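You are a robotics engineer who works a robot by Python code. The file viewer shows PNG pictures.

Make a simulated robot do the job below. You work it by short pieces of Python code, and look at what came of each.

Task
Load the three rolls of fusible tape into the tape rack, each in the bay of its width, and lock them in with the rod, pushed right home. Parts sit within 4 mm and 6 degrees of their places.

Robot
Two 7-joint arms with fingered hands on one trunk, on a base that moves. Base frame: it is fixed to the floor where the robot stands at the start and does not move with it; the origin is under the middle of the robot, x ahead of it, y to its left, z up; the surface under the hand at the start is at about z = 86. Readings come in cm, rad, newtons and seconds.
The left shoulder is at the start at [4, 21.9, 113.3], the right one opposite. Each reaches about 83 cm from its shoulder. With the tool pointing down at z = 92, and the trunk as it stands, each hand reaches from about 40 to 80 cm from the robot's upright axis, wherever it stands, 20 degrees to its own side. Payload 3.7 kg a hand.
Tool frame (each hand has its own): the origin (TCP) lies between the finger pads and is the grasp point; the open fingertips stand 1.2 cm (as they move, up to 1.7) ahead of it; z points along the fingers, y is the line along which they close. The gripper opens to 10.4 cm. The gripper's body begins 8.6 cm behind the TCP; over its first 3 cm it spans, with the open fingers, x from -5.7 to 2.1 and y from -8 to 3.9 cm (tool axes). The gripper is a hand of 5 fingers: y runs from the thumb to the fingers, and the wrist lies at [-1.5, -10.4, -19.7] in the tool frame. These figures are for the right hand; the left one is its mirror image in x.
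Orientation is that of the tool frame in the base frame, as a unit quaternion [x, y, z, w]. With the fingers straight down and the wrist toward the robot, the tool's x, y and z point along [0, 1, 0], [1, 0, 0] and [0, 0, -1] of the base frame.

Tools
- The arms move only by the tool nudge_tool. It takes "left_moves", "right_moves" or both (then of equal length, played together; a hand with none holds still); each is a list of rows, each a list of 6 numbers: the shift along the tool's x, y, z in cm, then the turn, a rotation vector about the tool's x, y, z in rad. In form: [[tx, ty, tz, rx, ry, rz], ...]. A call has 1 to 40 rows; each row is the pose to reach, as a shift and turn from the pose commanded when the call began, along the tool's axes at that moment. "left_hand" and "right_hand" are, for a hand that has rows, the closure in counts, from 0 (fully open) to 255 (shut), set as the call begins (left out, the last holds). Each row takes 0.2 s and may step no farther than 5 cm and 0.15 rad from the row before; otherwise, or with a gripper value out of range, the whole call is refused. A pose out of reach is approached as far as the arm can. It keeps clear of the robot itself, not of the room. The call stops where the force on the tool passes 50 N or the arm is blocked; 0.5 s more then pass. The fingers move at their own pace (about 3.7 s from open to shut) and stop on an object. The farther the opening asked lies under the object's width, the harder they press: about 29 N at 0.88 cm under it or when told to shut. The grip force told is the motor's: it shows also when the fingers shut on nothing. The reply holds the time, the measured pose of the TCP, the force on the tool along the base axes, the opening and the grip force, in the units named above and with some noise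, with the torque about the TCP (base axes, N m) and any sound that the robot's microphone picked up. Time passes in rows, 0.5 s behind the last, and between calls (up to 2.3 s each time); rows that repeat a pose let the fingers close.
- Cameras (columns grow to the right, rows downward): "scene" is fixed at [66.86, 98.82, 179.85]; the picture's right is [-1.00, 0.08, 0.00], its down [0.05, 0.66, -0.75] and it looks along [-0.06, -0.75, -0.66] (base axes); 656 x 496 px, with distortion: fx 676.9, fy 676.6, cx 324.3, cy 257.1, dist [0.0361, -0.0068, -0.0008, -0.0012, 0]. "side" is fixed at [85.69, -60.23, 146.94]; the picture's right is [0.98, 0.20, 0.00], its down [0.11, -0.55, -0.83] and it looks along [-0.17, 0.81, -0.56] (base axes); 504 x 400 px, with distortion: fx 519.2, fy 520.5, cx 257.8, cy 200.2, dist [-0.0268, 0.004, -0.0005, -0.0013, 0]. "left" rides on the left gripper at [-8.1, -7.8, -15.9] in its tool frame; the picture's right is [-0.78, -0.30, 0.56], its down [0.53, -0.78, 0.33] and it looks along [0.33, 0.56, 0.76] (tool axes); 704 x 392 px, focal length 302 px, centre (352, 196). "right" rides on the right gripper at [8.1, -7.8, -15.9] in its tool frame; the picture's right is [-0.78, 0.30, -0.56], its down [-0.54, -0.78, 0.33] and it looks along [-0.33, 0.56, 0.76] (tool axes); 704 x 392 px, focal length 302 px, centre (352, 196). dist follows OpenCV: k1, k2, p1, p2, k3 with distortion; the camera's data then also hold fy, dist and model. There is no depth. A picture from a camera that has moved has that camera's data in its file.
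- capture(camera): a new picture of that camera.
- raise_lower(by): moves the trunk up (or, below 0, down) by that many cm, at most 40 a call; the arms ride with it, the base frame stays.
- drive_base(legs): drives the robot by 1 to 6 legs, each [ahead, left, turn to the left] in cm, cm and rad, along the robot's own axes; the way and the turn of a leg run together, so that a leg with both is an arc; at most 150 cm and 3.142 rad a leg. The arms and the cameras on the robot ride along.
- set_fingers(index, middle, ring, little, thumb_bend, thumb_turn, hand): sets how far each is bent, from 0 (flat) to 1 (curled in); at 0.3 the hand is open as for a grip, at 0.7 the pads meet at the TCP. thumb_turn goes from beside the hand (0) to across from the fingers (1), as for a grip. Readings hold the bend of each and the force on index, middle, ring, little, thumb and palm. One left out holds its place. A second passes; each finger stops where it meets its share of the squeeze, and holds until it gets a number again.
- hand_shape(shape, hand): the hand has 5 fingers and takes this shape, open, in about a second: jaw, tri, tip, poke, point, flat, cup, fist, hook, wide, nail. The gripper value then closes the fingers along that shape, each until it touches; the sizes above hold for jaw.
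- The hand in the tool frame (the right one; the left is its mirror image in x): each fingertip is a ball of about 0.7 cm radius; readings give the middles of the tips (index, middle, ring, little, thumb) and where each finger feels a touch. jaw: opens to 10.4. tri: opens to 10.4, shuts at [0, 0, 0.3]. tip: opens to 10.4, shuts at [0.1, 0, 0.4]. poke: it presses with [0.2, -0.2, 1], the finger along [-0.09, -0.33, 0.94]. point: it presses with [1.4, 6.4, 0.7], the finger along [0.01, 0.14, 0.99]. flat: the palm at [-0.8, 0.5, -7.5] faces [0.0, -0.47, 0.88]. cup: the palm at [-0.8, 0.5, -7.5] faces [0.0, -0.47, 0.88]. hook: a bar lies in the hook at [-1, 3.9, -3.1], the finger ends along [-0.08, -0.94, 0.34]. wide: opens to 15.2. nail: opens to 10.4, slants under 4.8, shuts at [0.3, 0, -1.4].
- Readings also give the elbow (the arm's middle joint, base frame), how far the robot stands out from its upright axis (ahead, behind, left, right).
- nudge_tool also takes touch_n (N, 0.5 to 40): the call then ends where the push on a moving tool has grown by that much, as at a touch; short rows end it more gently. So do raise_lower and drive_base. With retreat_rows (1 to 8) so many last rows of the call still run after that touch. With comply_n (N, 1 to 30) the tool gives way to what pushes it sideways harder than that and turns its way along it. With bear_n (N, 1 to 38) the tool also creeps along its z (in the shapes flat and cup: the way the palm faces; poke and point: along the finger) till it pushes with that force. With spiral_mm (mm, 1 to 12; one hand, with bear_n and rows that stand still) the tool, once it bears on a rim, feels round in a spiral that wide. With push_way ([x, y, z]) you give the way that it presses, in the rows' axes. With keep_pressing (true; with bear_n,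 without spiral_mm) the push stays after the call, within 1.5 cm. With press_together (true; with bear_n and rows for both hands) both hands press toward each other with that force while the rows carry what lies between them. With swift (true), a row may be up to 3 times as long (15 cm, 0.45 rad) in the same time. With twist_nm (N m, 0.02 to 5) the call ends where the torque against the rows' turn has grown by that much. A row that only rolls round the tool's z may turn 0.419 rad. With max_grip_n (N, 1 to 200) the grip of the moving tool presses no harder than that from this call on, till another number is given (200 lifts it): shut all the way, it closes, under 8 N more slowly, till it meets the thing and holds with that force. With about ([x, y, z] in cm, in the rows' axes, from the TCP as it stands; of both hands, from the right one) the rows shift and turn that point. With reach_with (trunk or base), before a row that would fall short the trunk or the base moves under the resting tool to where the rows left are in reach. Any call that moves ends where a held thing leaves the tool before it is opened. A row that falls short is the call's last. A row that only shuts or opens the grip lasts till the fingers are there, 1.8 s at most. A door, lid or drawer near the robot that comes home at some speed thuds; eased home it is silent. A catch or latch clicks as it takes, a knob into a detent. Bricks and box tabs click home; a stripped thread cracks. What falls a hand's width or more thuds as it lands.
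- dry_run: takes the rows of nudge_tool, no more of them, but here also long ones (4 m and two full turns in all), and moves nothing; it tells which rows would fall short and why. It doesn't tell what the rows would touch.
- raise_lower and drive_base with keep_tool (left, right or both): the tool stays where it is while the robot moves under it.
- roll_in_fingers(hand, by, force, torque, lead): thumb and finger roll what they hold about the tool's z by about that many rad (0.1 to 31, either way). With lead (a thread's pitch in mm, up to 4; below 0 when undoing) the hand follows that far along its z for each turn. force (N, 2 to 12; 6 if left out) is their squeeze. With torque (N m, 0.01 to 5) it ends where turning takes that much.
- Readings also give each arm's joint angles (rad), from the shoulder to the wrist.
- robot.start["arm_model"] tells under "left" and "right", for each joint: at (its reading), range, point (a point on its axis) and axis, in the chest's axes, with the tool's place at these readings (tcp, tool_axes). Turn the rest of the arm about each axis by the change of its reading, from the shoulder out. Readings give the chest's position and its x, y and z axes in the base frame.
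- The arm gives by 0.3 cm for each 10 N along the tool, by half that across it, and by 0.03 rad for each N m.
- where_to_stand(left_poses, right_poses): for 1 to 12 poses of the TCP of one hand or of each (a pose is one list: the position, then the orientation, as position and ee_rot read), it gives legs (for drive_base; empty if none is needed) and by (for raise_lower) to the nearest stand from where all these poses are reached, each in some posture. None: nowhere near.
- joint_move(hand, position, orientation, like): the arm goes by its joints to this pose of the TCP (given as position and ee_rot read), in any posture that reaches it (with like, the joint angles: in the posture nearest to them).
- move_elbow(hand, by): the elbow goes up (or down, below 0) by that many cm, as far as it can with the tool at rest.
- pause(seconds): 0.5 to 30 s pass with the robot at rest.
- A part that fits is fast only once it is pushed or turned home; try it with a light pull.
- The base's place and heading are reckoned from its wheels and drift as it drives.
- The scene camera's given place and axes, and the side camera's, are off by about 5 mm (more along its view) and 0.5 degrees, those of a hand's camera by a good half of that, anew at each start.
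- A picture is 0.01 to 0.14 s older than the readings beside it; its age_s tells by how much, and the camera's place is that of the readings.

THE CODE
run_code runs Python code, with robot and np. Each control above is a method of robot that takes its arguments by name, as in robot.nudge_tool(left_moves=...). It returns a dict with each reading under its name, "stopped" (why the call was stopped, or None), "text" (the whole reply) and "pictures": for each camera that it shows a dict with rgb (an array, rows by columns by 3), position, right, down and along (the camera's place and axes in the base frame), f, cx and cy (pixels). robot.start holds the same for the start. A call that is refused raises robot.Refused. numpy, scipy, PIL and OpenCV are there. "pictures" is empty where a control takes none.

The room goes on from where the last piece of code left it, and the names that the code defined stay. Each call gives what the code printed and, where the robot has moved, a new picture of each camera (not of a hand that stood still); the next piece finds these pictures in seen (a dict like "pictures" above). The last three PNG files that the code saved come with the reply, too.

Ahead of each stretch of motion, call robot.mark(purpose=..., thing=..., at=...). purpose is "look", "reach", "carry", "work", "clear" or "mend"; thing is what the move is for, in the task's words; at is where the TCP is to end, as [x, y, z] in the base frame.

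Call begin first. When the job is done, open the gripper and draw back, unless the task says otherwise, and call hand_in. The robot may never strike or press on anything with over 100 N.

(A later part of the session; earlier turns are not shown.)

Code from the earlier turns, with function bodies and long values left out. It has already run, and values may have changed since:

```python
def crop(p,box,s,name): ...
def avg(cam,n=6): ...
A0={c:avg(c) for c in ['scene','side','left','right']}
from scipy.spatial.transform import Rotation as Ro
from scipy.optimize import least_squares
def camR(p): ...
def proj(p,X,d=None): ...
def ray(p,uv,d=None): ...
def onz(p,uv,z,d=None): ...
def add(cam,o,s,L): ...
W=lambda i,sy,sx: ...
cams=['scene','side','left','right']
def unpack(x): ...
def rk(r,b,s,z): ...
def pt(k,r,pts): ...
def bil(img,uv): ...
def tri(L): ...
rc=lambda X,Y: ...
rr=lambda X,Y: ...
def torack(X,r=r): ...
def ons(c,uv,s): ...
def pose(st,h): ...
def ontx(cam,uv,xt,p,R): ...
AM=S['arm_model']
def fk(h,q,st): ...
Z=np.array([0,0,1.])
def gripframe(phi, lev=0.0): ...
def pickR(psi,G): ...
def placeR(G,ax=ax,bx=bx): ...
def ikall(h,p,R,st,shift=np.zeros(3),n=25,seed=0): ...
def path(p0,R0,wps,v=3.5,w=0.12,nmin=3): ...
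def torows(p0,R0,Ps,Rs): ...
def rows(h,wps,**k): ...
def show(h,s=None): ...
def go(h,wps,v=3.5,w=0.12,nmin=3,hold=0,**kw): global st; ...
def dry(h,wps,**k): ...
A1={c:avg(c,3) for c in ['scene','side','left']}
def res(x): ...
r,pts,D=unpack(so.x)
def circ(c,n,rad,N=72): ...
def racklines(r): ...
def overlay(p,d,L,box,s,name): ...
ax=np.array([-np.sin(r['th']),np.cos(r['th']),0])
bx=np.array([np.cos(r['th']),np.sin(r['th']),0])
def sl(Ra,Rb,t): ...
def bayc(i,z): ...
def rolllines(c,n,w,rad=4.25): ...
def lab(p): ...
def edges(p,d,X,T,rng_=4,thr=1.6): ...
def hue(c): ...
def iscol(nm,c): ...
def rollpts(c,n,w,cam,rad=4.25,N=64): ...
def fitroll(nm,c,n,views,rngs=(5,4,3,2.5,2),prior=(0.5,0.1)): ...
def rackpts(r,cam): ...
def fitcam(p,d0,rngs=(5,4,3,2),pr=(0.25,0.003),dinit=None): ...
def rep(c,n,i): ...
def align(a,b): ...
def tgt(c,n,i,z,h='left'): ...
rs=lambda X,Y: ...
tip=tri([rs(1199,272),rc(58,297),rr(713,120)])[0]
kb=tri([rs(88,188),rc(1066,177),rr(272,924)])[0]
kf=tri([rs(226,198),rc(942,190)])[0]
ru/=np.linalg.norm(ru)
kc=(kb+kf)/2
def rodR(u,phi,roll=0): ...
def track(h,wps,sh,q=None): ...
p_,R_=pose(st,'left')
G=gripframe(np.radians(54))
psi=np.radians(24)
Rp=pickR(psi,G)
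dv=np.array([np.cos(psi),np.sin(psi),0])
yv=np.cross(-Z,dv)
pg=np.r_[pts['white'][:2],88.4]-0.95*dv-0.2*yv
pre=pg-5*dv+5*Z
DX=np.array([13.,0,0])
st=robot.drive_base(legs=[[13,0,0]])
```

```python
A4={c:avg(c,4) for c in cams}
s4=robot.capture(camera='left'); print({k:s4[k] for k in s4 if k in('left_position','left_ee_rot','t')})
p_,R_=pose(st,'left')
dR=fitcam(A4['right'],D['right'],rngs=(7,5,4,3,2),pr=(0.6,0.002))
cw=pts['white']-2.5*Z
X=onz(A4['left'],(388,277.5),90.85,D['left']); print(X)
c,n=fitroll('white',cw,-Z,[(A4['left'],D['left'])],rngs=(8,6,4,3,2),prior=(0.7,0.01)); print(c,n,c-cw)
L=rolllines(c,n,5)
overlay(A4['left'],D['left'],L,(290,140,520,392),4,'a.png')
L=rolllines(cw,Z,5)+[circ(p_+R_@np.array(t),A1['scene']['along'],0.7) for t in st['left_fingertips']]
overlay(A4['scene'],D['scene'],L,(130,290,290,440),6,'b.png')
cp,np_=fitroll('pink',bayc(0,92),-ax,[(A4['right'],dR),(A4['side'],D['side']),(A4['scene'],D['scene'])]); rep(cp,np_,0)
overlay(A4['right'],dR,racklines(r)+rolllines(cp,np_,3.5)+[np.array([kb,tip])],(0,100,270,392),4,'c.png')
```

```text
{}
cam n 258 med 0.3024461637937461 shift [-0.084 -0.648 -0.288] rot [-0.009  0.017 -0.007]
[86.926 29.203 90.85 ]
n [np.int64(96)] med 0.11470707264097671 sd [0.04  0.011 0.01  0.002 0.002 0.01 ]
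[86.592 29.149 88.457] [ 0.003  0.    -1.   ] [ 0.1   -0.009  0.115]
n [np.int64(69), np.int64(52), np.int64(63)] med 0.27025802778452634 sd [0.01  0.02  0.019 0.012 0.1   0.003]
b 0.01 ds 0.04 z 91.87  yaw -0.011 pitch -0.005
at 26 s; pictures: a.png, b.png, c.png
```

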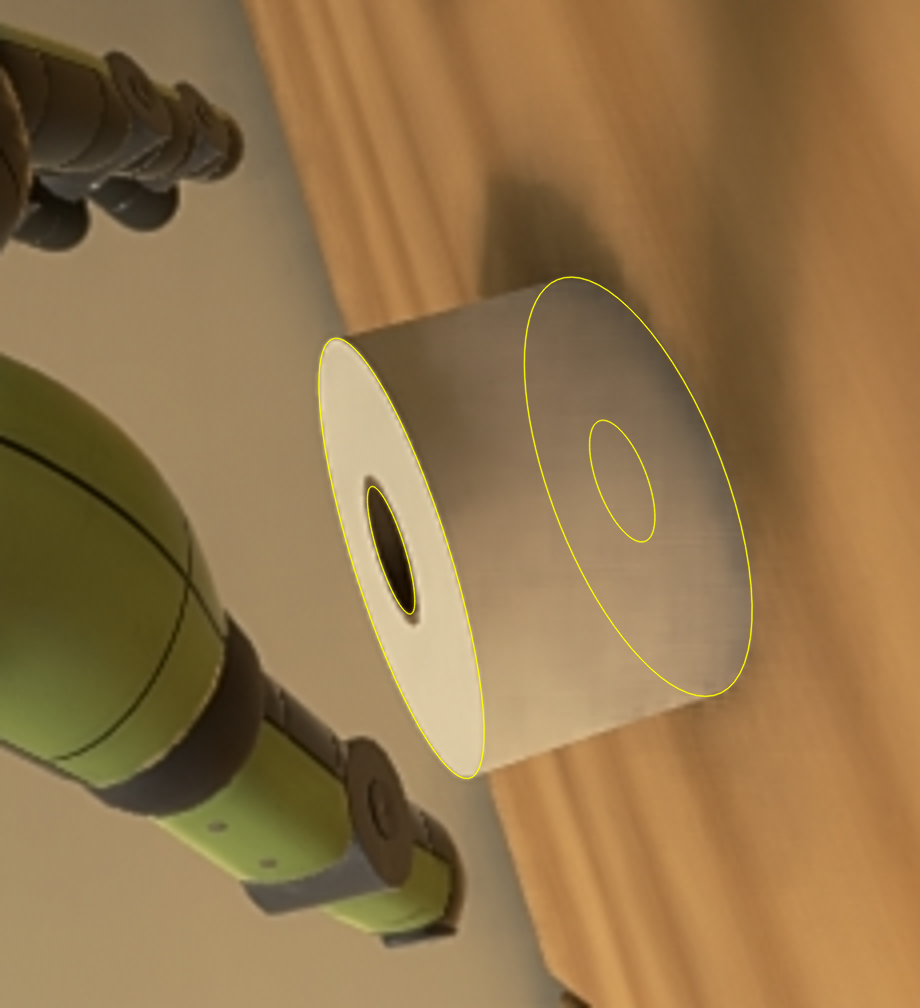

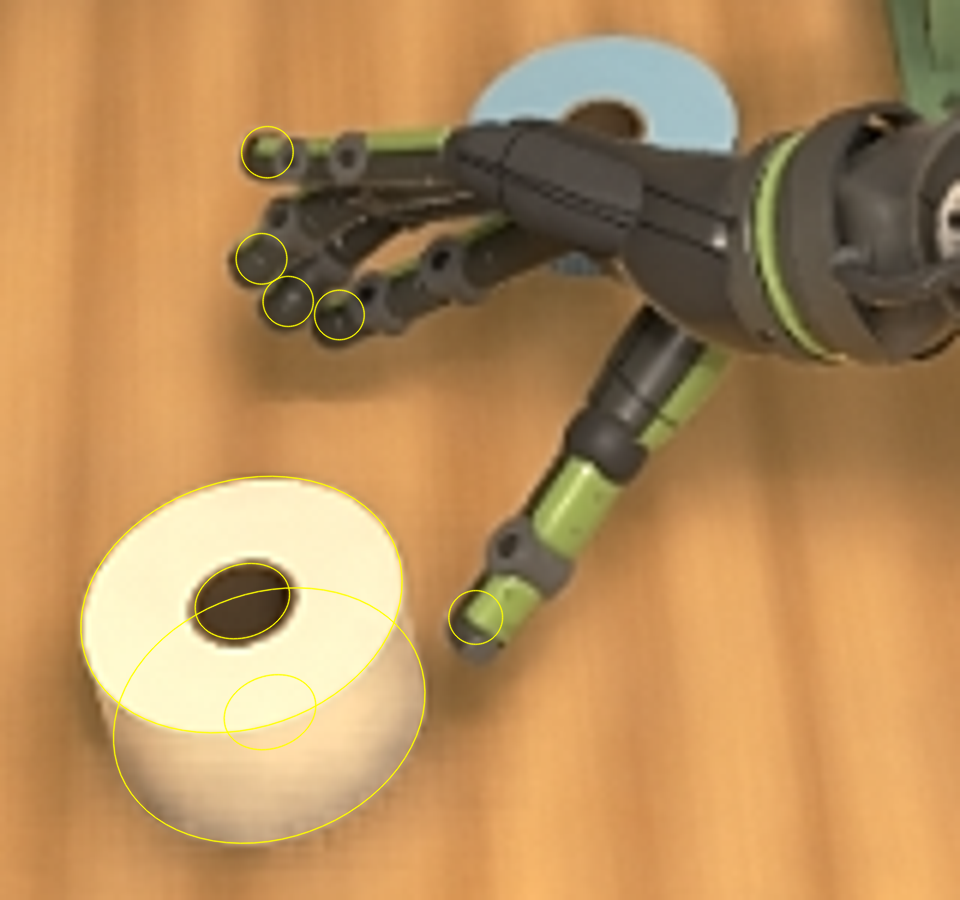

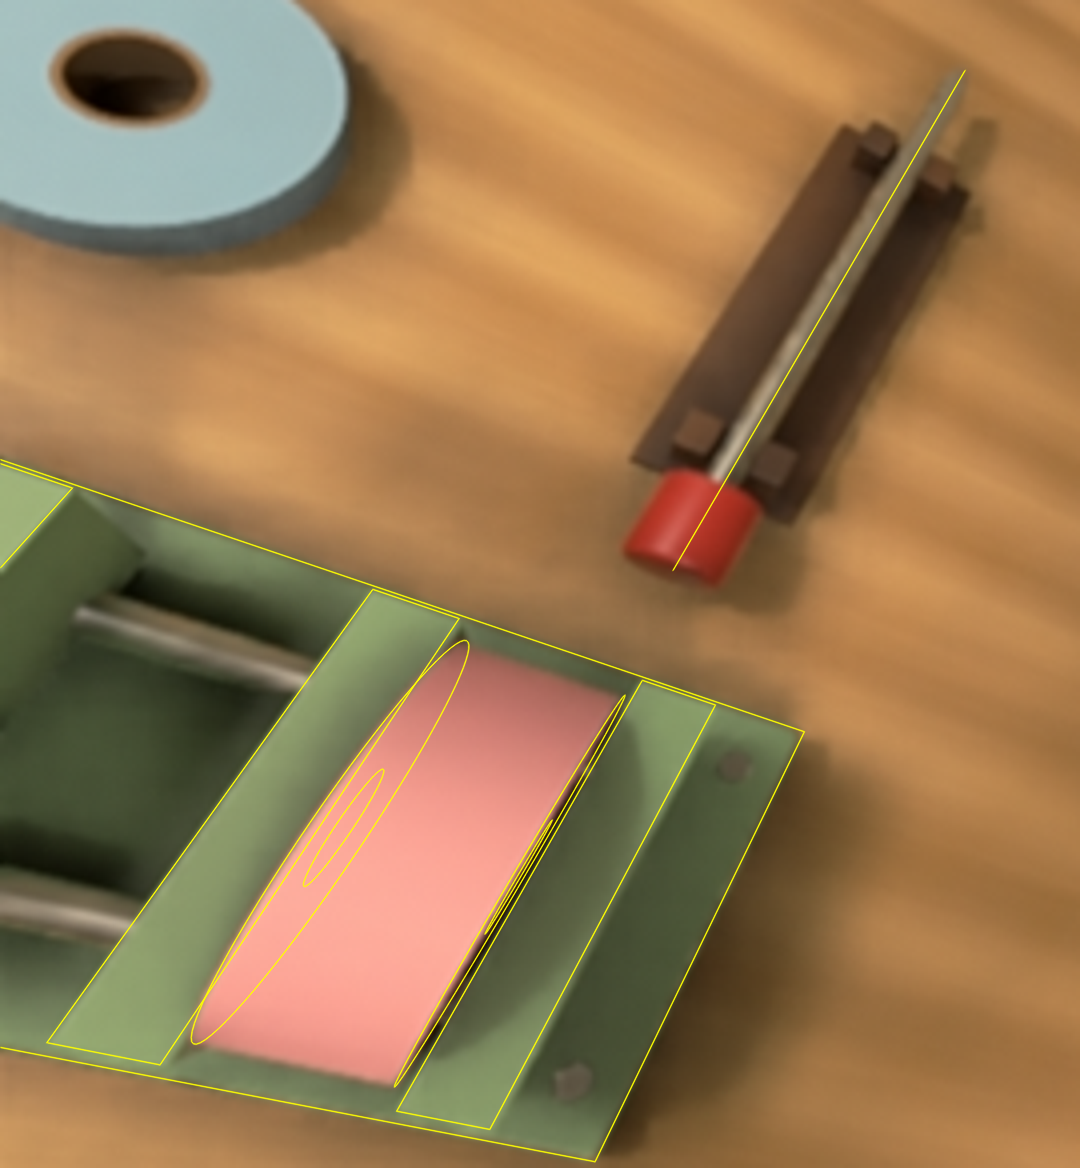

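```python
cw=c.copy()
pg=cw+0.05*Z-1.0*dv-0.2*yv
robot.mark(purpose='reach',thing='white roll of fusible tape',at=list(pg))
go('left',[(pg,Rp)],v=1.8,max_grip_n=20)
p=robot.capture(camera='left')['pictures']['left']
c,n=fitroll('white',cw,-Z,[(p,D['left'])],rngs=(6,4,3,2),prior=(0.7,0.01))
ps=robot.capture(camera='scene')['pictures']['scene']
c2,n2=fitroll('white',pts['white']-2.5*Z,-Z,[(ps,D['scene'])],rngs=(3,2),prior=(0.2,0.01))
p_,R_=pose(st,'left'); print(c,c2,G.T@R_.T@(c-p_),st['left_finger forces'])
dark=ps['rgb'][388:393,168:174].mean(); print(dark)
if st['stopped'] is None and dark<110:
    st=robot.set_fingers(index=0.5,middle=0.5,thumb_bend=0.5,hand='left')
show('left')
```

```text
rows 6 err [-0.107  0.165  0.313] [-0.    -0.004 -0.004] stopped None
n [np.int64(26)] med 0.08603790470314766 sd [0.053 0.01  0.047 0.007 0.01  0.01 ]
n [np.int64(122)] med 0.09674086844250654 sd [0.043 0.132 0.171 0.004 0.005 0.01 ]
[86.619 28.965 88.363] [86.531 29.013 88.053] [0.981 0.569 0.462] [0.0, 0.0, 0.1, 0.1, 0.0, 0.0]
59.68888888888889
t 29.1 stopped None
  left_position [85.54, 28.95, 88.88]
  left_ee_rot [0.871, 0.183, 0.446, -0.094]
  left_wrist_force [1.4, 0.3, 1.5]
  left_mean force [0.24, -0.3, 0.0]
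  left_moment [0.06, 0.06, -0.06]
  left_gripper_width 8.21
  left_finger_force 6.5
  left_shape fingers
  left_bend [0.41, 0.44, 0.25, 0.02, 0.38, 0.97]
  left_finger forces [0.1, 6.8, 0.0, 0.1, 6.0, 0.0]
  left_fingertips [[-0.67, 4.48, 0.52], [1.09, 3.99, 0.47], [2.83, 6.52, -0.22], [5.16, 7.41, -3.4], [-0.17, -5.24, 0.17]]
  left_touch [None, [1.09, 3.52, 0.48], None, None, [-0.07, -4.76, 0.16]]
  left_joint angles [1.185, 0.784, -1.29, 1.241, 1.098, -0.408, -0.918]
  left_elbow [40.05, 42.85, 105.04]
  trunk travel left (down, up) [-37.0, 10.1]
  robot x, y, heading [13.56, 0.04, -0.007]
  chest position [13.98, 0.06, 113.19]
at 29 s; pictures: scene, left, side
```

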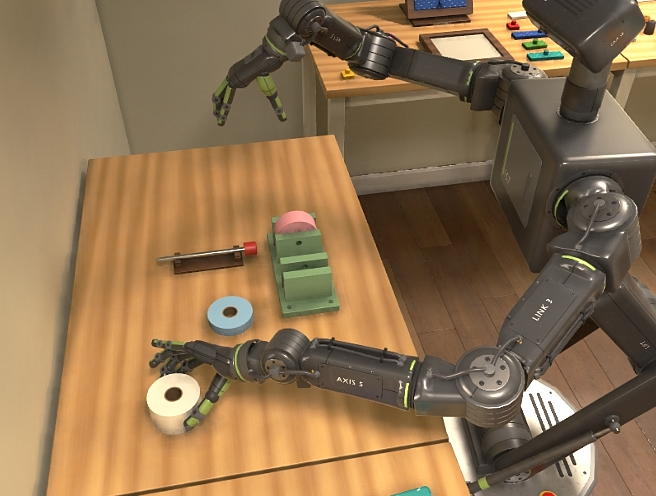

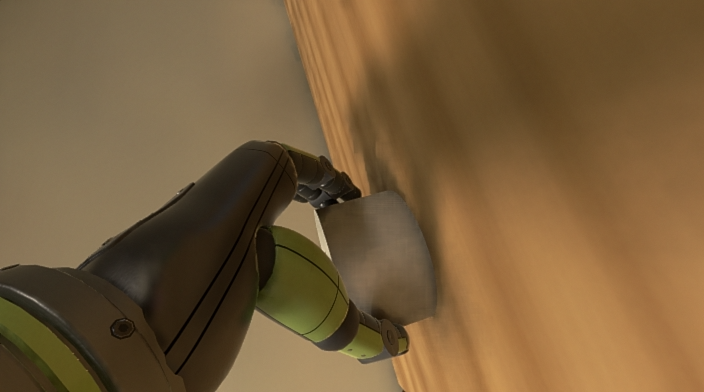

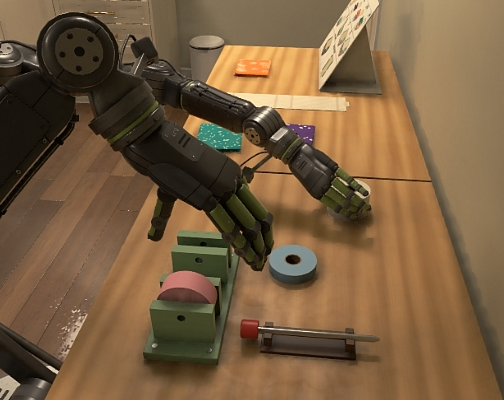

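```python
st=robot.pause(seconds=0.5); show('left')
A5={c:avg(c,3) for c in ['scene','left']}
c0=onz(A5['scene'],(173,395),90.85,D['scene'])-2.5*Z
c,n=fitroll('white',c0,-Z,[(A5[k],D[k]) for k in A5],rngs=(5,4,3,2),prior=(0.7,0.05))
p_,R_=pose(st,'left'); ct=R_.T@(c-p_); nt=R_.T@n; print(c,n,G.T@ct,G.T@nt)
```

```text
t 29.6 stopped None
  left_position [85.53, 28.95, 88.87]
  left_ee_rot [0.871, 0.183, 0.446, -0.094]
  left_wrist_force [1.9, 0.4, 1.6]
  left_mean force [1.14, -0.79, 1.28]
  left_moment [0.13, 0.03, -0.02]
  left_gripper_width 8.05
  left_finger_force 7.0
  left_shape fingers
  left_bend [0.42, 0.44, 0.25, 0.02, 0.38, 0.97]
  left_finger forces [0.3, 6.9, 0.0, 0.1, 6.2, 0.0]
  left_fingertips [[-0.73, 4.15, 0.43], [1.09, 3.99, 0.47], [2.83, 6.52, -0.22], [5.16, 7.41, -3.4], [-0.17, -5.24, 0.17]]
  left_touch [[-0.6, 3.52, 0.65], [1.09, 3.51, 0.45], None, None, [-0.11, -4.77, 0.18]]
  left_joint angles [1.185, 0.784, -1.29, 1.239, 1.098, -0.41, -0.92]
  left_elbow [40.05, 42.85, 105.04]
  trunk travel left (down, up) [-37.0, 10.1]
  robot x, y, heading [13.56, 0.04, -0.007]
  chest position [13.98, 0.06, 113.19]
n [np.int64(109), np.int64(14)] med 0.15812684204136862 sd [0.016 0.024 0.021 0.004 0.005 0.05 ]
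[85.884 30.098 88.454] [ 0.001 -0.006 -1.   ] [ 0.785 -0.908  0.42 ] [-0.005  0.006  1.   ]
at 30 s; pictures: scene, side
```

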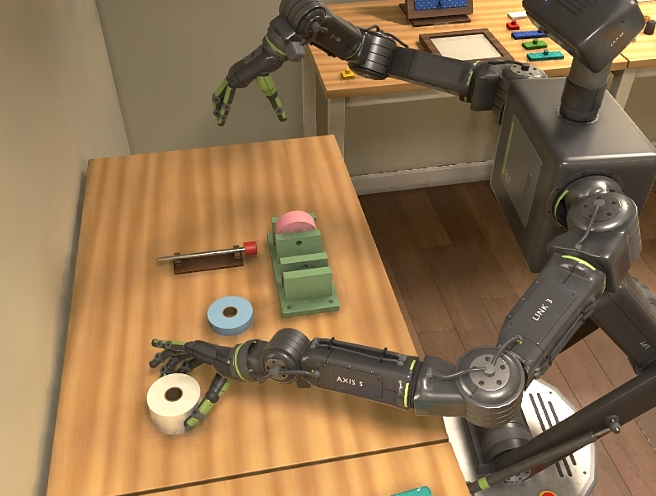

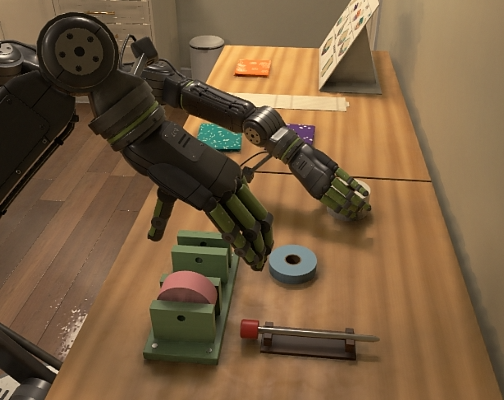

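```python
Rq=placeR(G,ax,bx)
pa=bayc(1,99.8)-Rq@ct
robot.mark(purpose='carry',thing='white roll of fusible tape',at=list(bayc(1,92.0)-Rq@ct))
wp=[(p_+4*Z,R_),(p_+np.array([-7,-8,12.]),sl(R_,Rq,0.3)),(pa+np.array([3,7,2.0]),sl(R_,Rq,0.85)),(pa,Rq)]
go('left',wp,v=2.3,w=0.10)
show('left')
A6={c:avg(c,4) for c in cams}
p_,R_=pose(st,'left')
d6={c:fitcam(A6[c],D[c]) for c in ['left','right']}; d6['side']=D['side']
c,n=fitroll('white',p_+R_@ct,R_@nt,[(A6[k],d6[k]) for k in d6],rngs=(7,5,4,3,2.5,2)); rep(c,n,1)
for k in d6: rep(*fitroll('white',c,n,[(A6[k],d6[k])]),1)
L=racklines(r)+rolllines(c,n,5)
overlay(A6['left'],d6['left'],L,(250,160,520,392),4,'a.png')
overlay(A6['side'],d6['side'],L,(130,180,270,370),6,'b.png')
overlay(A6['right'],d6['right'],L,(0,170,230,392),5,'c.png')
```

```text
rows 24 err [-0.036  0.018 -0.145] [ 0.002 -0.002  0.002] stopped None
t 35.3 stopped None
  left_position [64.39, -1.03, 100.44]
  left_ee_rot [0.636, 0.707, -0.205, 0.23]
  left_wrist_force [0.6, -0.4, -1.7]
  left_moment [0.0, -0.05, -0.01]
  left_gripper_width 7.95
  left_finger_force 9.3
  left_shape fingers
  left_bend [0.42, 0.44, 0.25, 0.02, 0.43, 0.95]
  left_finger forces [1.3, 8.0, 0.0, 0.0, 9.4, 0.0]
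  left_fingertips [[-0.71, 4.3, 0.36], [1.09, 3.99, 0.47], [2.83, 6.52, -0.22], [5.16, 7.41, -3.4], [-0.47, -5.2, 0.27]]
  left_touch [[-0.72, 3.72, 0.54], [1.2, 3.65, 0.49], None, None, [-0.39, -4.59, -0.01]]
  left_joint angles [1.145, 0.496, -0.976, 1.99, 0.777, -1.386, 1.557]
  left_elbow [44.07, 35.17, 102.48]
  left joints allow a turn about the tool's z of [3.84, -1.745]
  trunk travel left (down, up) [-37.0, 10.1]
  robot x, y, heading [13.56, 0.04, -0.007]
  chest position [13.85, -0.1, 113.23]
cam n 270 med 0.20280973911546674 shift [-0.187  0.053 -0.236] rot [-0.005 -0.     0.001]
cam n 204 med 0.3408238211883881 shift [-0.011 -0.287 -0.415] rot [-0.006  0.006 -0.003]
n [np.int64(46), np.int64(37), np.int64(85)] med 0.23989840773365181 sd [0.01  0.005 0.01  0.014 0.099 0.002]
b 0.49 ds -0.18 z 99.63  yaw 0.073 pitch 0.004
n [np.int64(46)] med 0.20408062564342366 sd [0.015 0.018 0.033 0.018 0.098 0.004]
b 0.54 ds -0.16 z 99.60  yaw 0.077 pitch -0.003
n [np.int64(57)] med 0.09759427236171327 sd [0.016 0.025 0.109 0.018 0.099 0.002]
b 0.54 ds -0.13 z 98.96  yaw 0.077 pitch -0.021
n [np.int64(81)] med 0.249028516897903 sd [0.079 0.181 0.159 0.019 0.099 0.009]
b 0.45 ds 0.18 z 99.49  yaw 0.072 pitch -0.017
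at 35 s; pictures: scene, left, side, a.png, b.png, c.png
```

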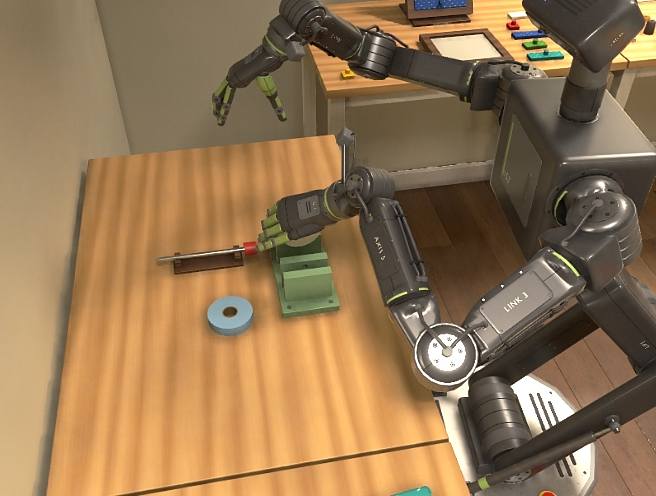

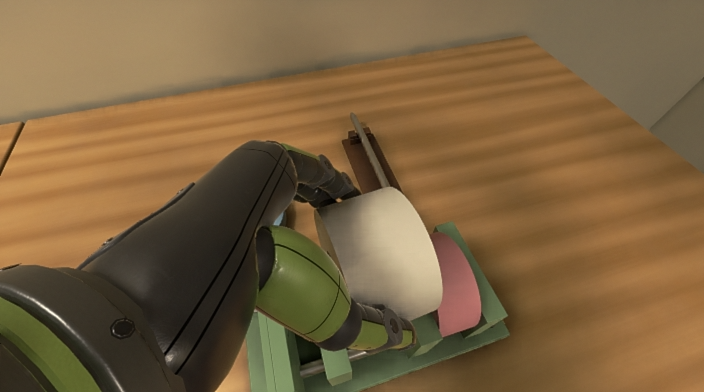

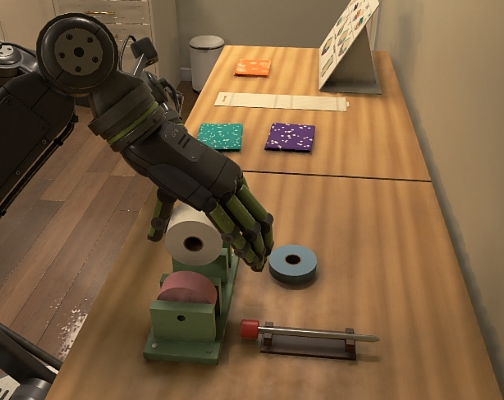

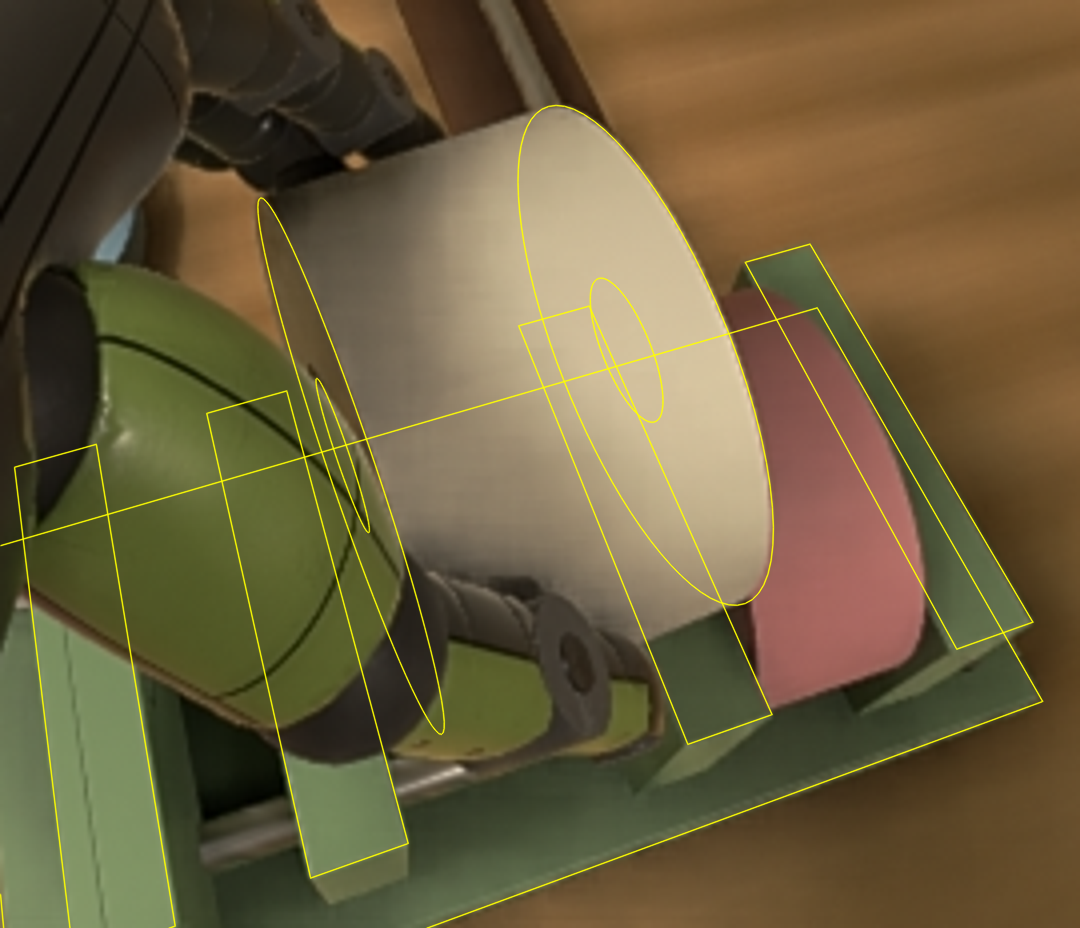

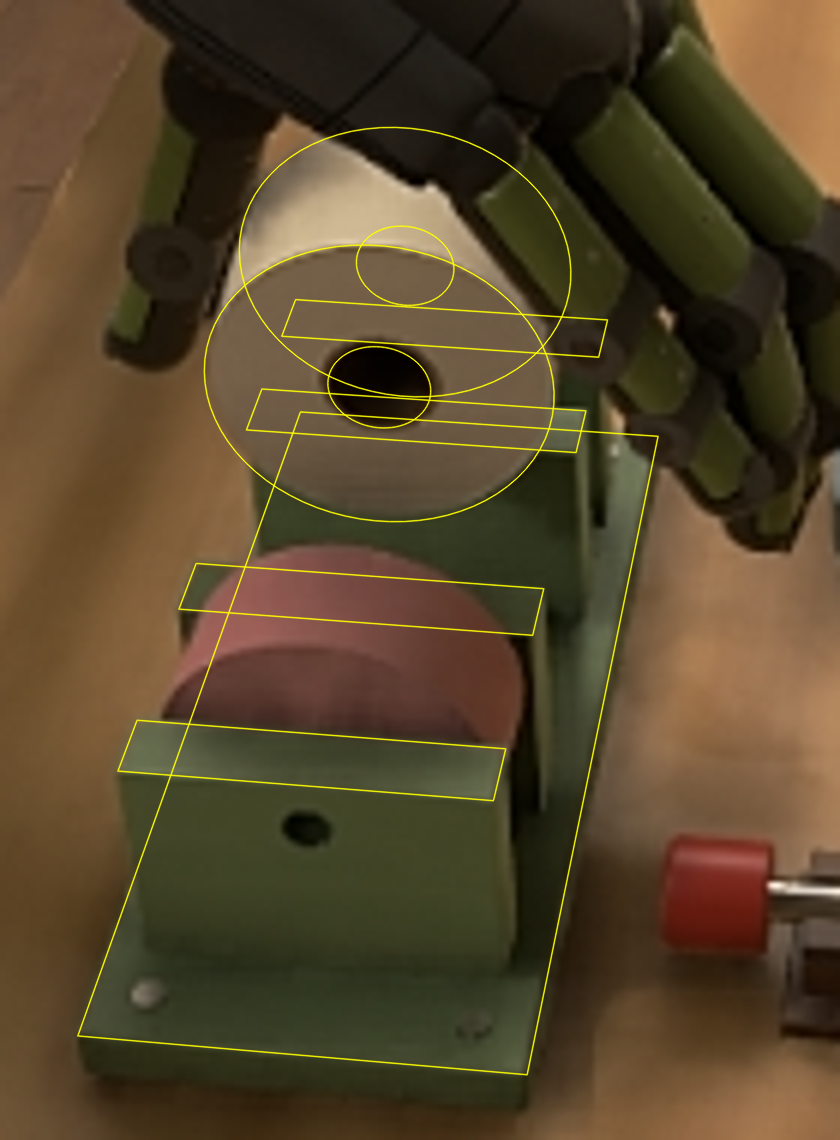

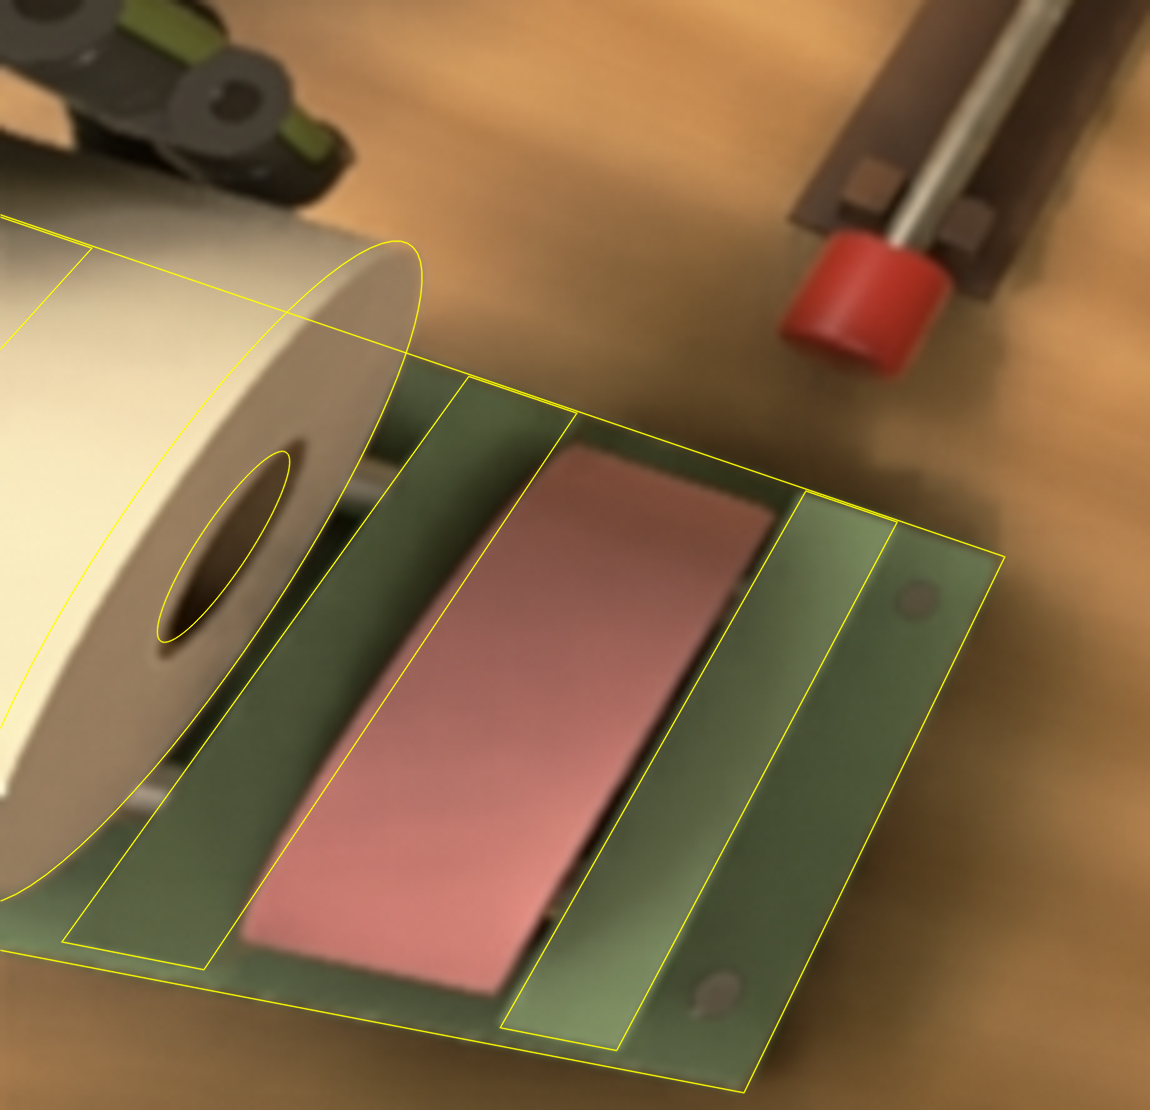

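```python
n=n+np.array([0,0,-0.008]); n/=np.linalg.norm(n); c=c+0.04*ax
ct=R_.T@(c-p_); nt=R_.T@n
go('left',[tgt(c,n,1,98.4),tgt(c,n,1,91.6)],v=0.5,w=0.025,touch_n=3)
show('left'); p_,R_=pose(st,'left'); rep(p_+R_@ct,R_@nt,1)
```

```text
rows 19 err [ 0.091 -0.138  0.163] [-0.003  0.003  0.003] stopped None
t 39.4 stopped None
  left_position [64.02, -1.1, 92.57]
  left_ee_rot [0.659, 0.684, -0.216, 0.224]
  left_wrist_force [0.4, -0.4, 1.0]
  left_moment [-0.02, 0.06, -0.05]
  left_gripper_width 7.98
  left_finger_force 8.9
  left_shape fingers
  left_bend [0.42, 0.44, 0.25, 0.02, 0.43, 0.95]
  left_finger forces [1.3, 7.9, 0.0, 0.0, 9.4, 0.0]
  left_fingertips [[-0.71, 4.3, 0.36], [1.09, 3.99, 0.47], [2.83, 6.52, -0.22], [5.16, 7.41, -3.4], [-0.47, -5.2, 0.27]]
  left_touch [[-0.67, 3.61, 0.6], [1.12, 3.56, 0.5], None, None, [-0.5, -4.61, 0.02]]
  left_joint angles [0.977, 0.548, -1.038, 1.97, 0.684, -1.18, 1.48]
  left_elbow [41.19, 36.83, 98.67]
  left joints allow a turn about the tool's z of [0.698, -1.92]
  trunk travel left (down, up) [-37.0, 10.1]
  robot x, y, heading [13.56, 0.04, -0.007]
  chest position [13.8, -0.09, 113.19]
b 0.08 ds -0.15 z 91.77  yaw 0.003 pitch 0.003
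at 39 s; pictures: scene, left, side
```

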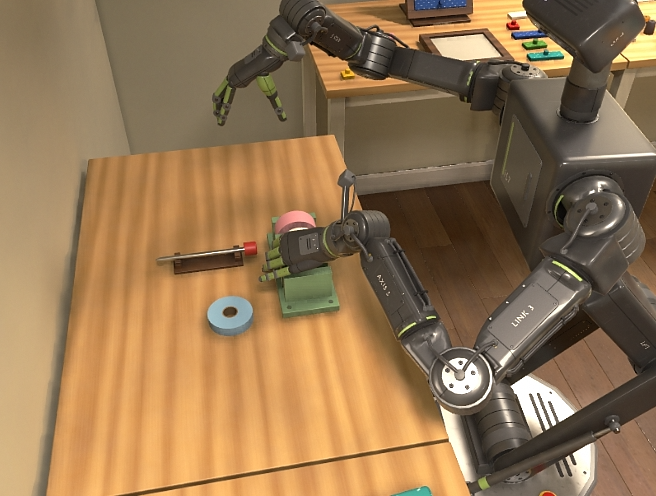

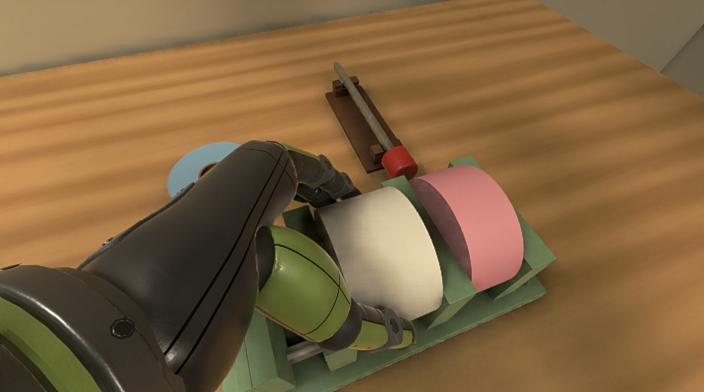

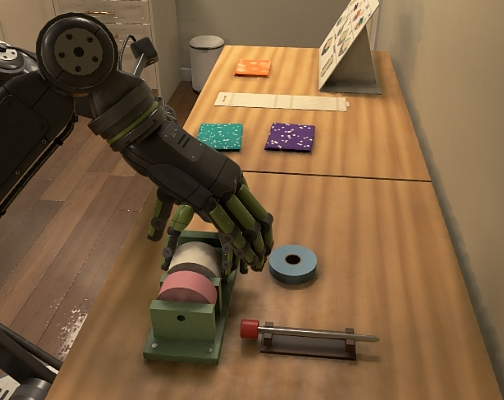

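```python
p_,R_=pose(st,'left')
robot.mark(purpose='clear',thing='white roll of fusible tape',at=list(p_+7*Z))
st=robot.set_fingers(index=0.3,middle=0.27,thumb_bend=0.25,hand='left')
show('left')
def handsph(h,tips=None):
    sg=1 if h=='right' else -1; tips=np.array(st[h+'_fingertips'] if tips is None else tips)*[sg,1,1]
    Sx=[]
    def cap(a,b,ra,rb):
        for t in np.linspace(0,1,5): Sx.append(np.r_[np.array(a)*(1-t)+np.array(b)*t,ra*(1-t)+rb*t])
    mcp=np.array([(1.4,3.0,-8.2),(-0.6,3.7,-7.9),(-2.7,3.0,-7.7),(-4.6,1.9,-7.9),(0.2,-2.8,-9.2)])
    pip=np.array([(1.0,4.6,-4.0),(-0.9,6.5,-4.2),(-2.9,5.5,-4.2),(-4.5,3.9,-4.8),(0.2,-4.6,-5.2)])
    t0=np.array([(0.6,5.9,0.3),(-1.1,5.9,0.4),(-2.8,6,0),(-4.3,5.7,-1.9),(0,-6,0.2)])
    for i in range(5):
        pp=pip[i]+0.5*(tips[i]-t0[i]); cap(mcp[i],pp,1.2 if i<4 else 1.6,0.95 if i<4 else 1.3); cap(pp,tips[i],0.95,0.72)
    for i in range(4): cap(mcp[i]+[0,-1,-1.2],(-1.5+0.5*(mcp[i][0]+1.5),-4.5,-12.8),1.5,2.2)
    cap((-1.5,-5.5,-13.3),(-1.5,-10.4,-19.7),3.8,5.5); cap((2,-8.5,-17),(8.5,-8.5,-16.9),1,2.4)
    Sx=np.array(Sx); Sx[:,0]*=sg; return Sx
def sdbox(Q,lo,hi):
    d=np.maximum(np.array(lo)-Q,Q-np.array(hi)); return np.linalg.norm(np.maximum(d,0),axis=1)+np.minimum(d.max(1),0)
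def sdcyl(X,c,n,w,rad=4.25):
    a=(X-c)@n; rr_=np.linalg.norm(X-c-np.outer(a,n),axis=1); d=np.c_[np.abs(a)-w/2,rr_-rad]; return np.linalg.norm(np.maximum(d,0),axis=1)+np.minimum(d.max(1),0)
OB=dict(pink=(bayc(0,91.9),ax,3.5),white=(bayc(1,91.9),ax,5),blue=(pts['blue']-Z,Z,2))
def clear(h,wps,tips=None,start=None,**k):
    Sx=handsph(h,tips); p0,R0=start or pose(st,h)
    for i,(p,R) in enumerate(zip(*path(p0,R0,wps,**k))):
        X=p+Sx[:,:3]@R.T; Q=np.array([torack(x,r) for x in X]); o={}
        o['wall']=np.min([sdbox(Q,[-r['hw'],r['s'][2*j],80],[r['hw'],r['s'][2*j+1],r['zt']]) for j in range(4)]+[sdbox(Q,[-r['bw'],r['bs'][0],80],[r['bw'],r['bs'][1],r['zb'][1]])],0)
        o['table']=X[:,2]-85.9
        for nm,a in OB.items(): o[nm]=sdcyl(X,*a)
        print(i,p.round(1),' '.join('%s %.1f(%d)'%(nm,(d-Sx[:,3]).min(),(d-Sx[:,3]).argmin()) for nm,d in o.items()))
p_,R_=pose(st,'left')
G=gripframe(np.radians(50),0.035); print('tips d,y,n',G.T@np.array([-0.71,4.3,0.36]),G.T@np.array([-0.3,-5.2,0.22]))
psi=np.radians(-23); Rp=pickR(psi,G); dv=np.array([np.cos(psi),np.sin(psi),0]); yv=np.cross(-Z,dv)
pg=np.r_[pts['blue'][:2],87.55]-0.95*dv+0.4*yv; pre=pg-3*dv+4.5*Z
wp=[(p_+6*Z+1.0*ax,R_),(p_+9*Z+np.array([5,6,0]),sl(R_,Rp,0.4)),(pre+4*Z-1*dv,sl(R_,Rp,0.9)),(pre,Rp)]
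clear('left',wp+[(pg,Rp)],v=3,w=0.12); o=dry('left',wp+[(pg,Rp)],v=3,w=0.12)
```

```text
t 40.7 stopped None
  left_position [64.03, -0.95, 92.36]
  left_ee_rot [0.659, 0.685, -0.217, 0.223]
  left_wrist_force [-0.5, -0.6, 0.8]
  left_mean force [0.45, -0.08, 0.85]
  left_moment [0.01, -0.03, 0.0]
  left_gripper_width 10.59
  left_finger_force 0.0
  left_shape fingers
  left_bend [0.33, 0.27, 0.25, 0.02, 0.12, 0.97]
  left_finger forces [0.0, 0.1, 0.1, 0.0, 0.0, 0.1]
  left_fingertips [[-0.61, 5.43, 0.45], [1.12, 6.38, 0.44], [2.83, 6.52, -0.22], [5.16, 7.41, -3.4], [0.01, -6.51, -0.06]]
  left_joint angles [0.974, 0.548, -1.04, 1.967, 0.682, -1.178, 1.478]
  left_elbow [41.33, 36.64, 98.62]
  trunk travel left (down, up) [-37.0, 10.1]
  robot x, y, heading [13.56, 0.04, -0.007]
  chest position [13.82, -0.09, 113.19]
tips d,y,n [-0.181  4.324  0.624] [-0.024 -5.184  0.553]
0 [64.  -0.8 93.4] wall 0.9(48) table 5.3(29) pink 3.8(9) white 1.1(9) blue 5.4(39)
1 [63.9 -0.5 95.9] wall 2.1(29) table 7.7(29) pink 4.6(9) white 2.1(9) blue 7.6(39)
2 [63.9 -0.  98.3] wall 3.5(29) table 10.1(29) pink 5.9(9) white 3.7(9) blue 9.8(39)
3 [64.1  0.5 99. ] wall 4.6(49) table 11.4(29) pink 6.7(9) white 3.9(49) blue 10.8(29)
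4 [64.5  1.1 99.6] wall 4.7(49) table 12.2(49) pink 7.4(9) white 3.9(49) blue 11.6(29)
5 [ 65.1   1.7 100.2] wall 4.8(49) table 12.3(49) pink 8.3(9) white 4.0(49) blue 12.5(29)
6 [ 65.9   2.4 100.6] wall 4.8(49) table 12.4(49) pink 9.1(9) white 4.4(49) blue 13.2(29)
7 [ 66.7   3.  100.9] wall 4.8(49) table 12.4(49) pink 9.8(9) white 4.9(49) blue 13.9(29)
8 [ 67.6   3.7 101.2] wall 4.8(49) table 12.4(49) pink 10.5(9) white 5.7(49) blue 14.6(29)
9 [ 68.4   4.3 101.3] wall 4.7(49) table 12.3(49) pink 11.0(9) white 6.6(49) blue 14.2(49)
10 [ 69.    5.  101.4] wall 4.9(49) table 12.2(49) pink 11.3(9) white 7.6(49) blue 13.4(49)
11 [ 69.4   5.6 101.3] wall 5.1(49) table 12.0(49) pink 11.5(9) white 8.6(49) blue 12.7(49)
12 [ 69.9   6.4 101.1] wall 5.5(49) table 11.8(49) pink 11.7(9) white 9.4(9) blue 12.0(49)
13 [ 70.3   7.2 100.9] wall 6.0(49) table 11.5(49) pink 11.8(9) white 9.2(9) blue 11.4(49)
14 [ 70.7   8.  100.5] wall 6.8(49) table 11.2(49) pink 11.8(9) white 8.8(9) blue 10.8(49)
15 [ 71.    8.7 100. ] wall 7.7(49) table 10.8(49) pink 11.9(9) white 8.4(9) blue 10.3(49)
16 [71.4  9.5 99.4] wall 7.8(9) table 10.4(49) pink 11.9(9) white 7.9(9) blue 9.8(49)
17 [71.7 10.1 98.7] wall 7.0(9) table 10.0(49) pink 11.9(9) white 7.4(9) blue 9.3(49)
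18 [72.1 10.6 97.9] wall 6.1(9) table 9.5(49) pink 11.8(9) white 7.0(9) blue 8.8(49)
19 [72.5 10.9 97.1] wall 5.2(9) table 9.0(49) pink 11.8(9) white 6.5(9) blue 8.3(49)
20 [72.9 11.1 96.2] wall 4.2(8) table 8.4(49) pink 11.5(19) white 6.1(9) blue 7.6(49)
21 [73.3 11.  94.6] wall 2.8(6) table 7.3(49) pink 10.8(19) white 5.5(17) blue 6.4(49)
22 [73.8 10.7 92.3] wall 1.0(4) table 5.2(9) pink 10.3(18) white 4.2(16) blue 4.1(9)
23 [74.8 10.3 90.1] wall 1.1(2) table 2.9(9) pink 10.0(39) white 3.7(14) blue 2.1(9)
24 [76.   9.8 88.3] wall 1.5(1) table 1.1(9) pink 9.8(39) white 3.9(14) blue 1.1(9)
25 [76.6  9.5 87.6] wall 1.7(0) table 0.4(9) pink 9.8(14) white 4.2(14) blue 0.9(8)
26 every row is in reach
left fingertips at the last pose, as now bent (base frame): [[74.4, 4.5, 87.1], [75.0, 3.1, 88.4], [75.5, 2.8, 90.1], [74.4, 2.5, 94.0], [79.1, 15.5, 87.5]]
at 41 s; pictures: scene, left, side
```

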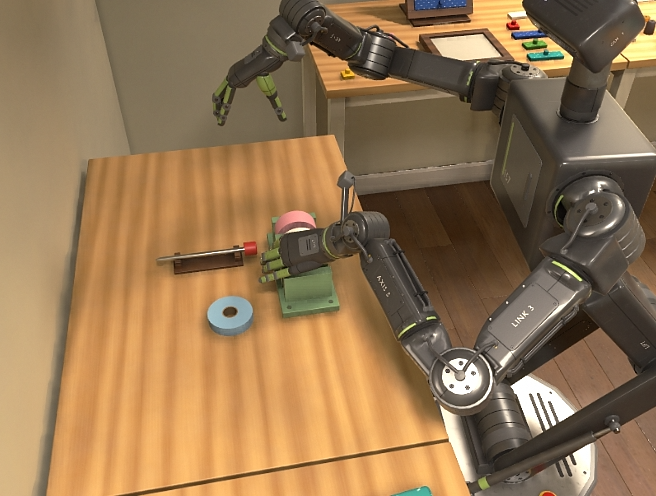

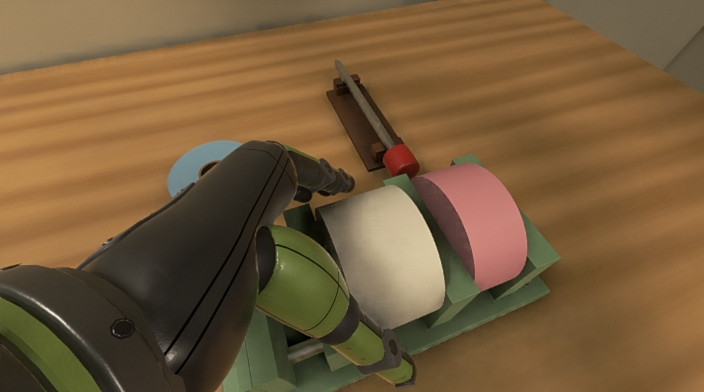

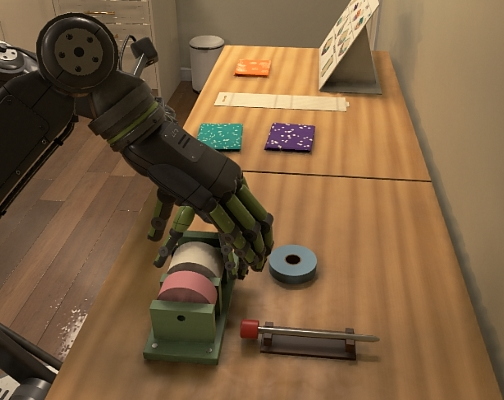

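```python
psi=np.radians(-26); Rp=pickR(psi,G); dv=np.array([np.cos(psi),np.sin(psi),0]); yv=np.cross(-Z,dv)
pg=np.r_[pts['blue'][:2],87.55]-0.95*dv+0.5*yv; pre=pg-1.8*dv+4.2*Z
wp=[(p_+5.5*Z+1.0*ax,R_),(p_+8*Z+np.array([5.5,6,0]),sl(R_,Rp,0.4)),(pre+4*Z-1.2*dv,sl(R_,Rp,0.9)),(pre,Rp)]
robot.mark(purpose='reach',thing='blue roll of fusible tape',at=list(pg))
go('left',wp,v=2.6,w=0.11)
show('left')
A7={c:avg(c,4) for c in cams}
cb=pts['blue']-Z
c2,n2=fitroll('blue',cb,-Z,[(A7['side'],D['side']),(A7['scene'],D['scene'])],rngs=(4,3,2),prior=(0.4,0.01)); print(c2)
c,n=fitroll('blue',cb,-Z,[(A7['left'],D['left'])],rngs=(7,5,4,3,2),prior=(0.5,0.01)); print(c,n,c-cb)
overlay(A7['left'],D['left'],rolllines(c,n,2)+racklines(r),(200,0,520,392),3,'a.png')
```

```text
rows 26 err [ 0.013  0.01  -0.01 ] [-0.001 -0.005 -0.003] stopped None
t 46.4 stopped None
  left_position [74.97, 10.29, 91.74]
  left_ee_rot [0.883, -0.198, 0.41, 0.111]
  left_wrist_force [0.3, -0.7, 0.2]
  left_moment [0.0, 0.0, 0.0]
  left_gripper_width 10.45
  left_finger_force 0.1
  left_shape fingers
  left_bend [0.32, 0.27, 0.25, 0.02, 0.22, 0.97]
  left_finger forces [0.0, 0.1, 0.0, 0.0, 0.1, 0.1]
  left_fingertips [[-0.66, 5.52, 0.48], [1.16, 6.38, 0.31], [2.83, 6.52, -0.22], [5.16, 7.41, -3.4], [0.02, -6.43, 0.06]]
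  left_joint angles [1.042, 0.651, -0.942, 1.368, 1.854, -0.96, -1.965]
  left_elbow [40.85, 39.5, 101.08]
  left joints allow a turn about the tool's z of [3.665, -1.047]
  trunk travel left (down, up) [-37.0, 10.1]
  robot x, y, heading [13.56, 0.04, -0.007]
  chest position [13.85, -0.06, 113.31]
n [np.int64(89), np.int64(63)] med 0.11884367629365418 sd [0.012 0.015 0.016 0.004 0.006 0.01 ]
[77.615  9.533 86.818]
n [np.int64(79)] med 0.07560105165208614 sd [0.023 0.026 0.013 0.002 0.002 0.01 ]
[77.681  9.408 86.88 ] [ 0.002 -0.001 -1.   ] [ 0.033 -0.116 -0.014]
at 46 s; pictures: scene, left, side, a.png
```

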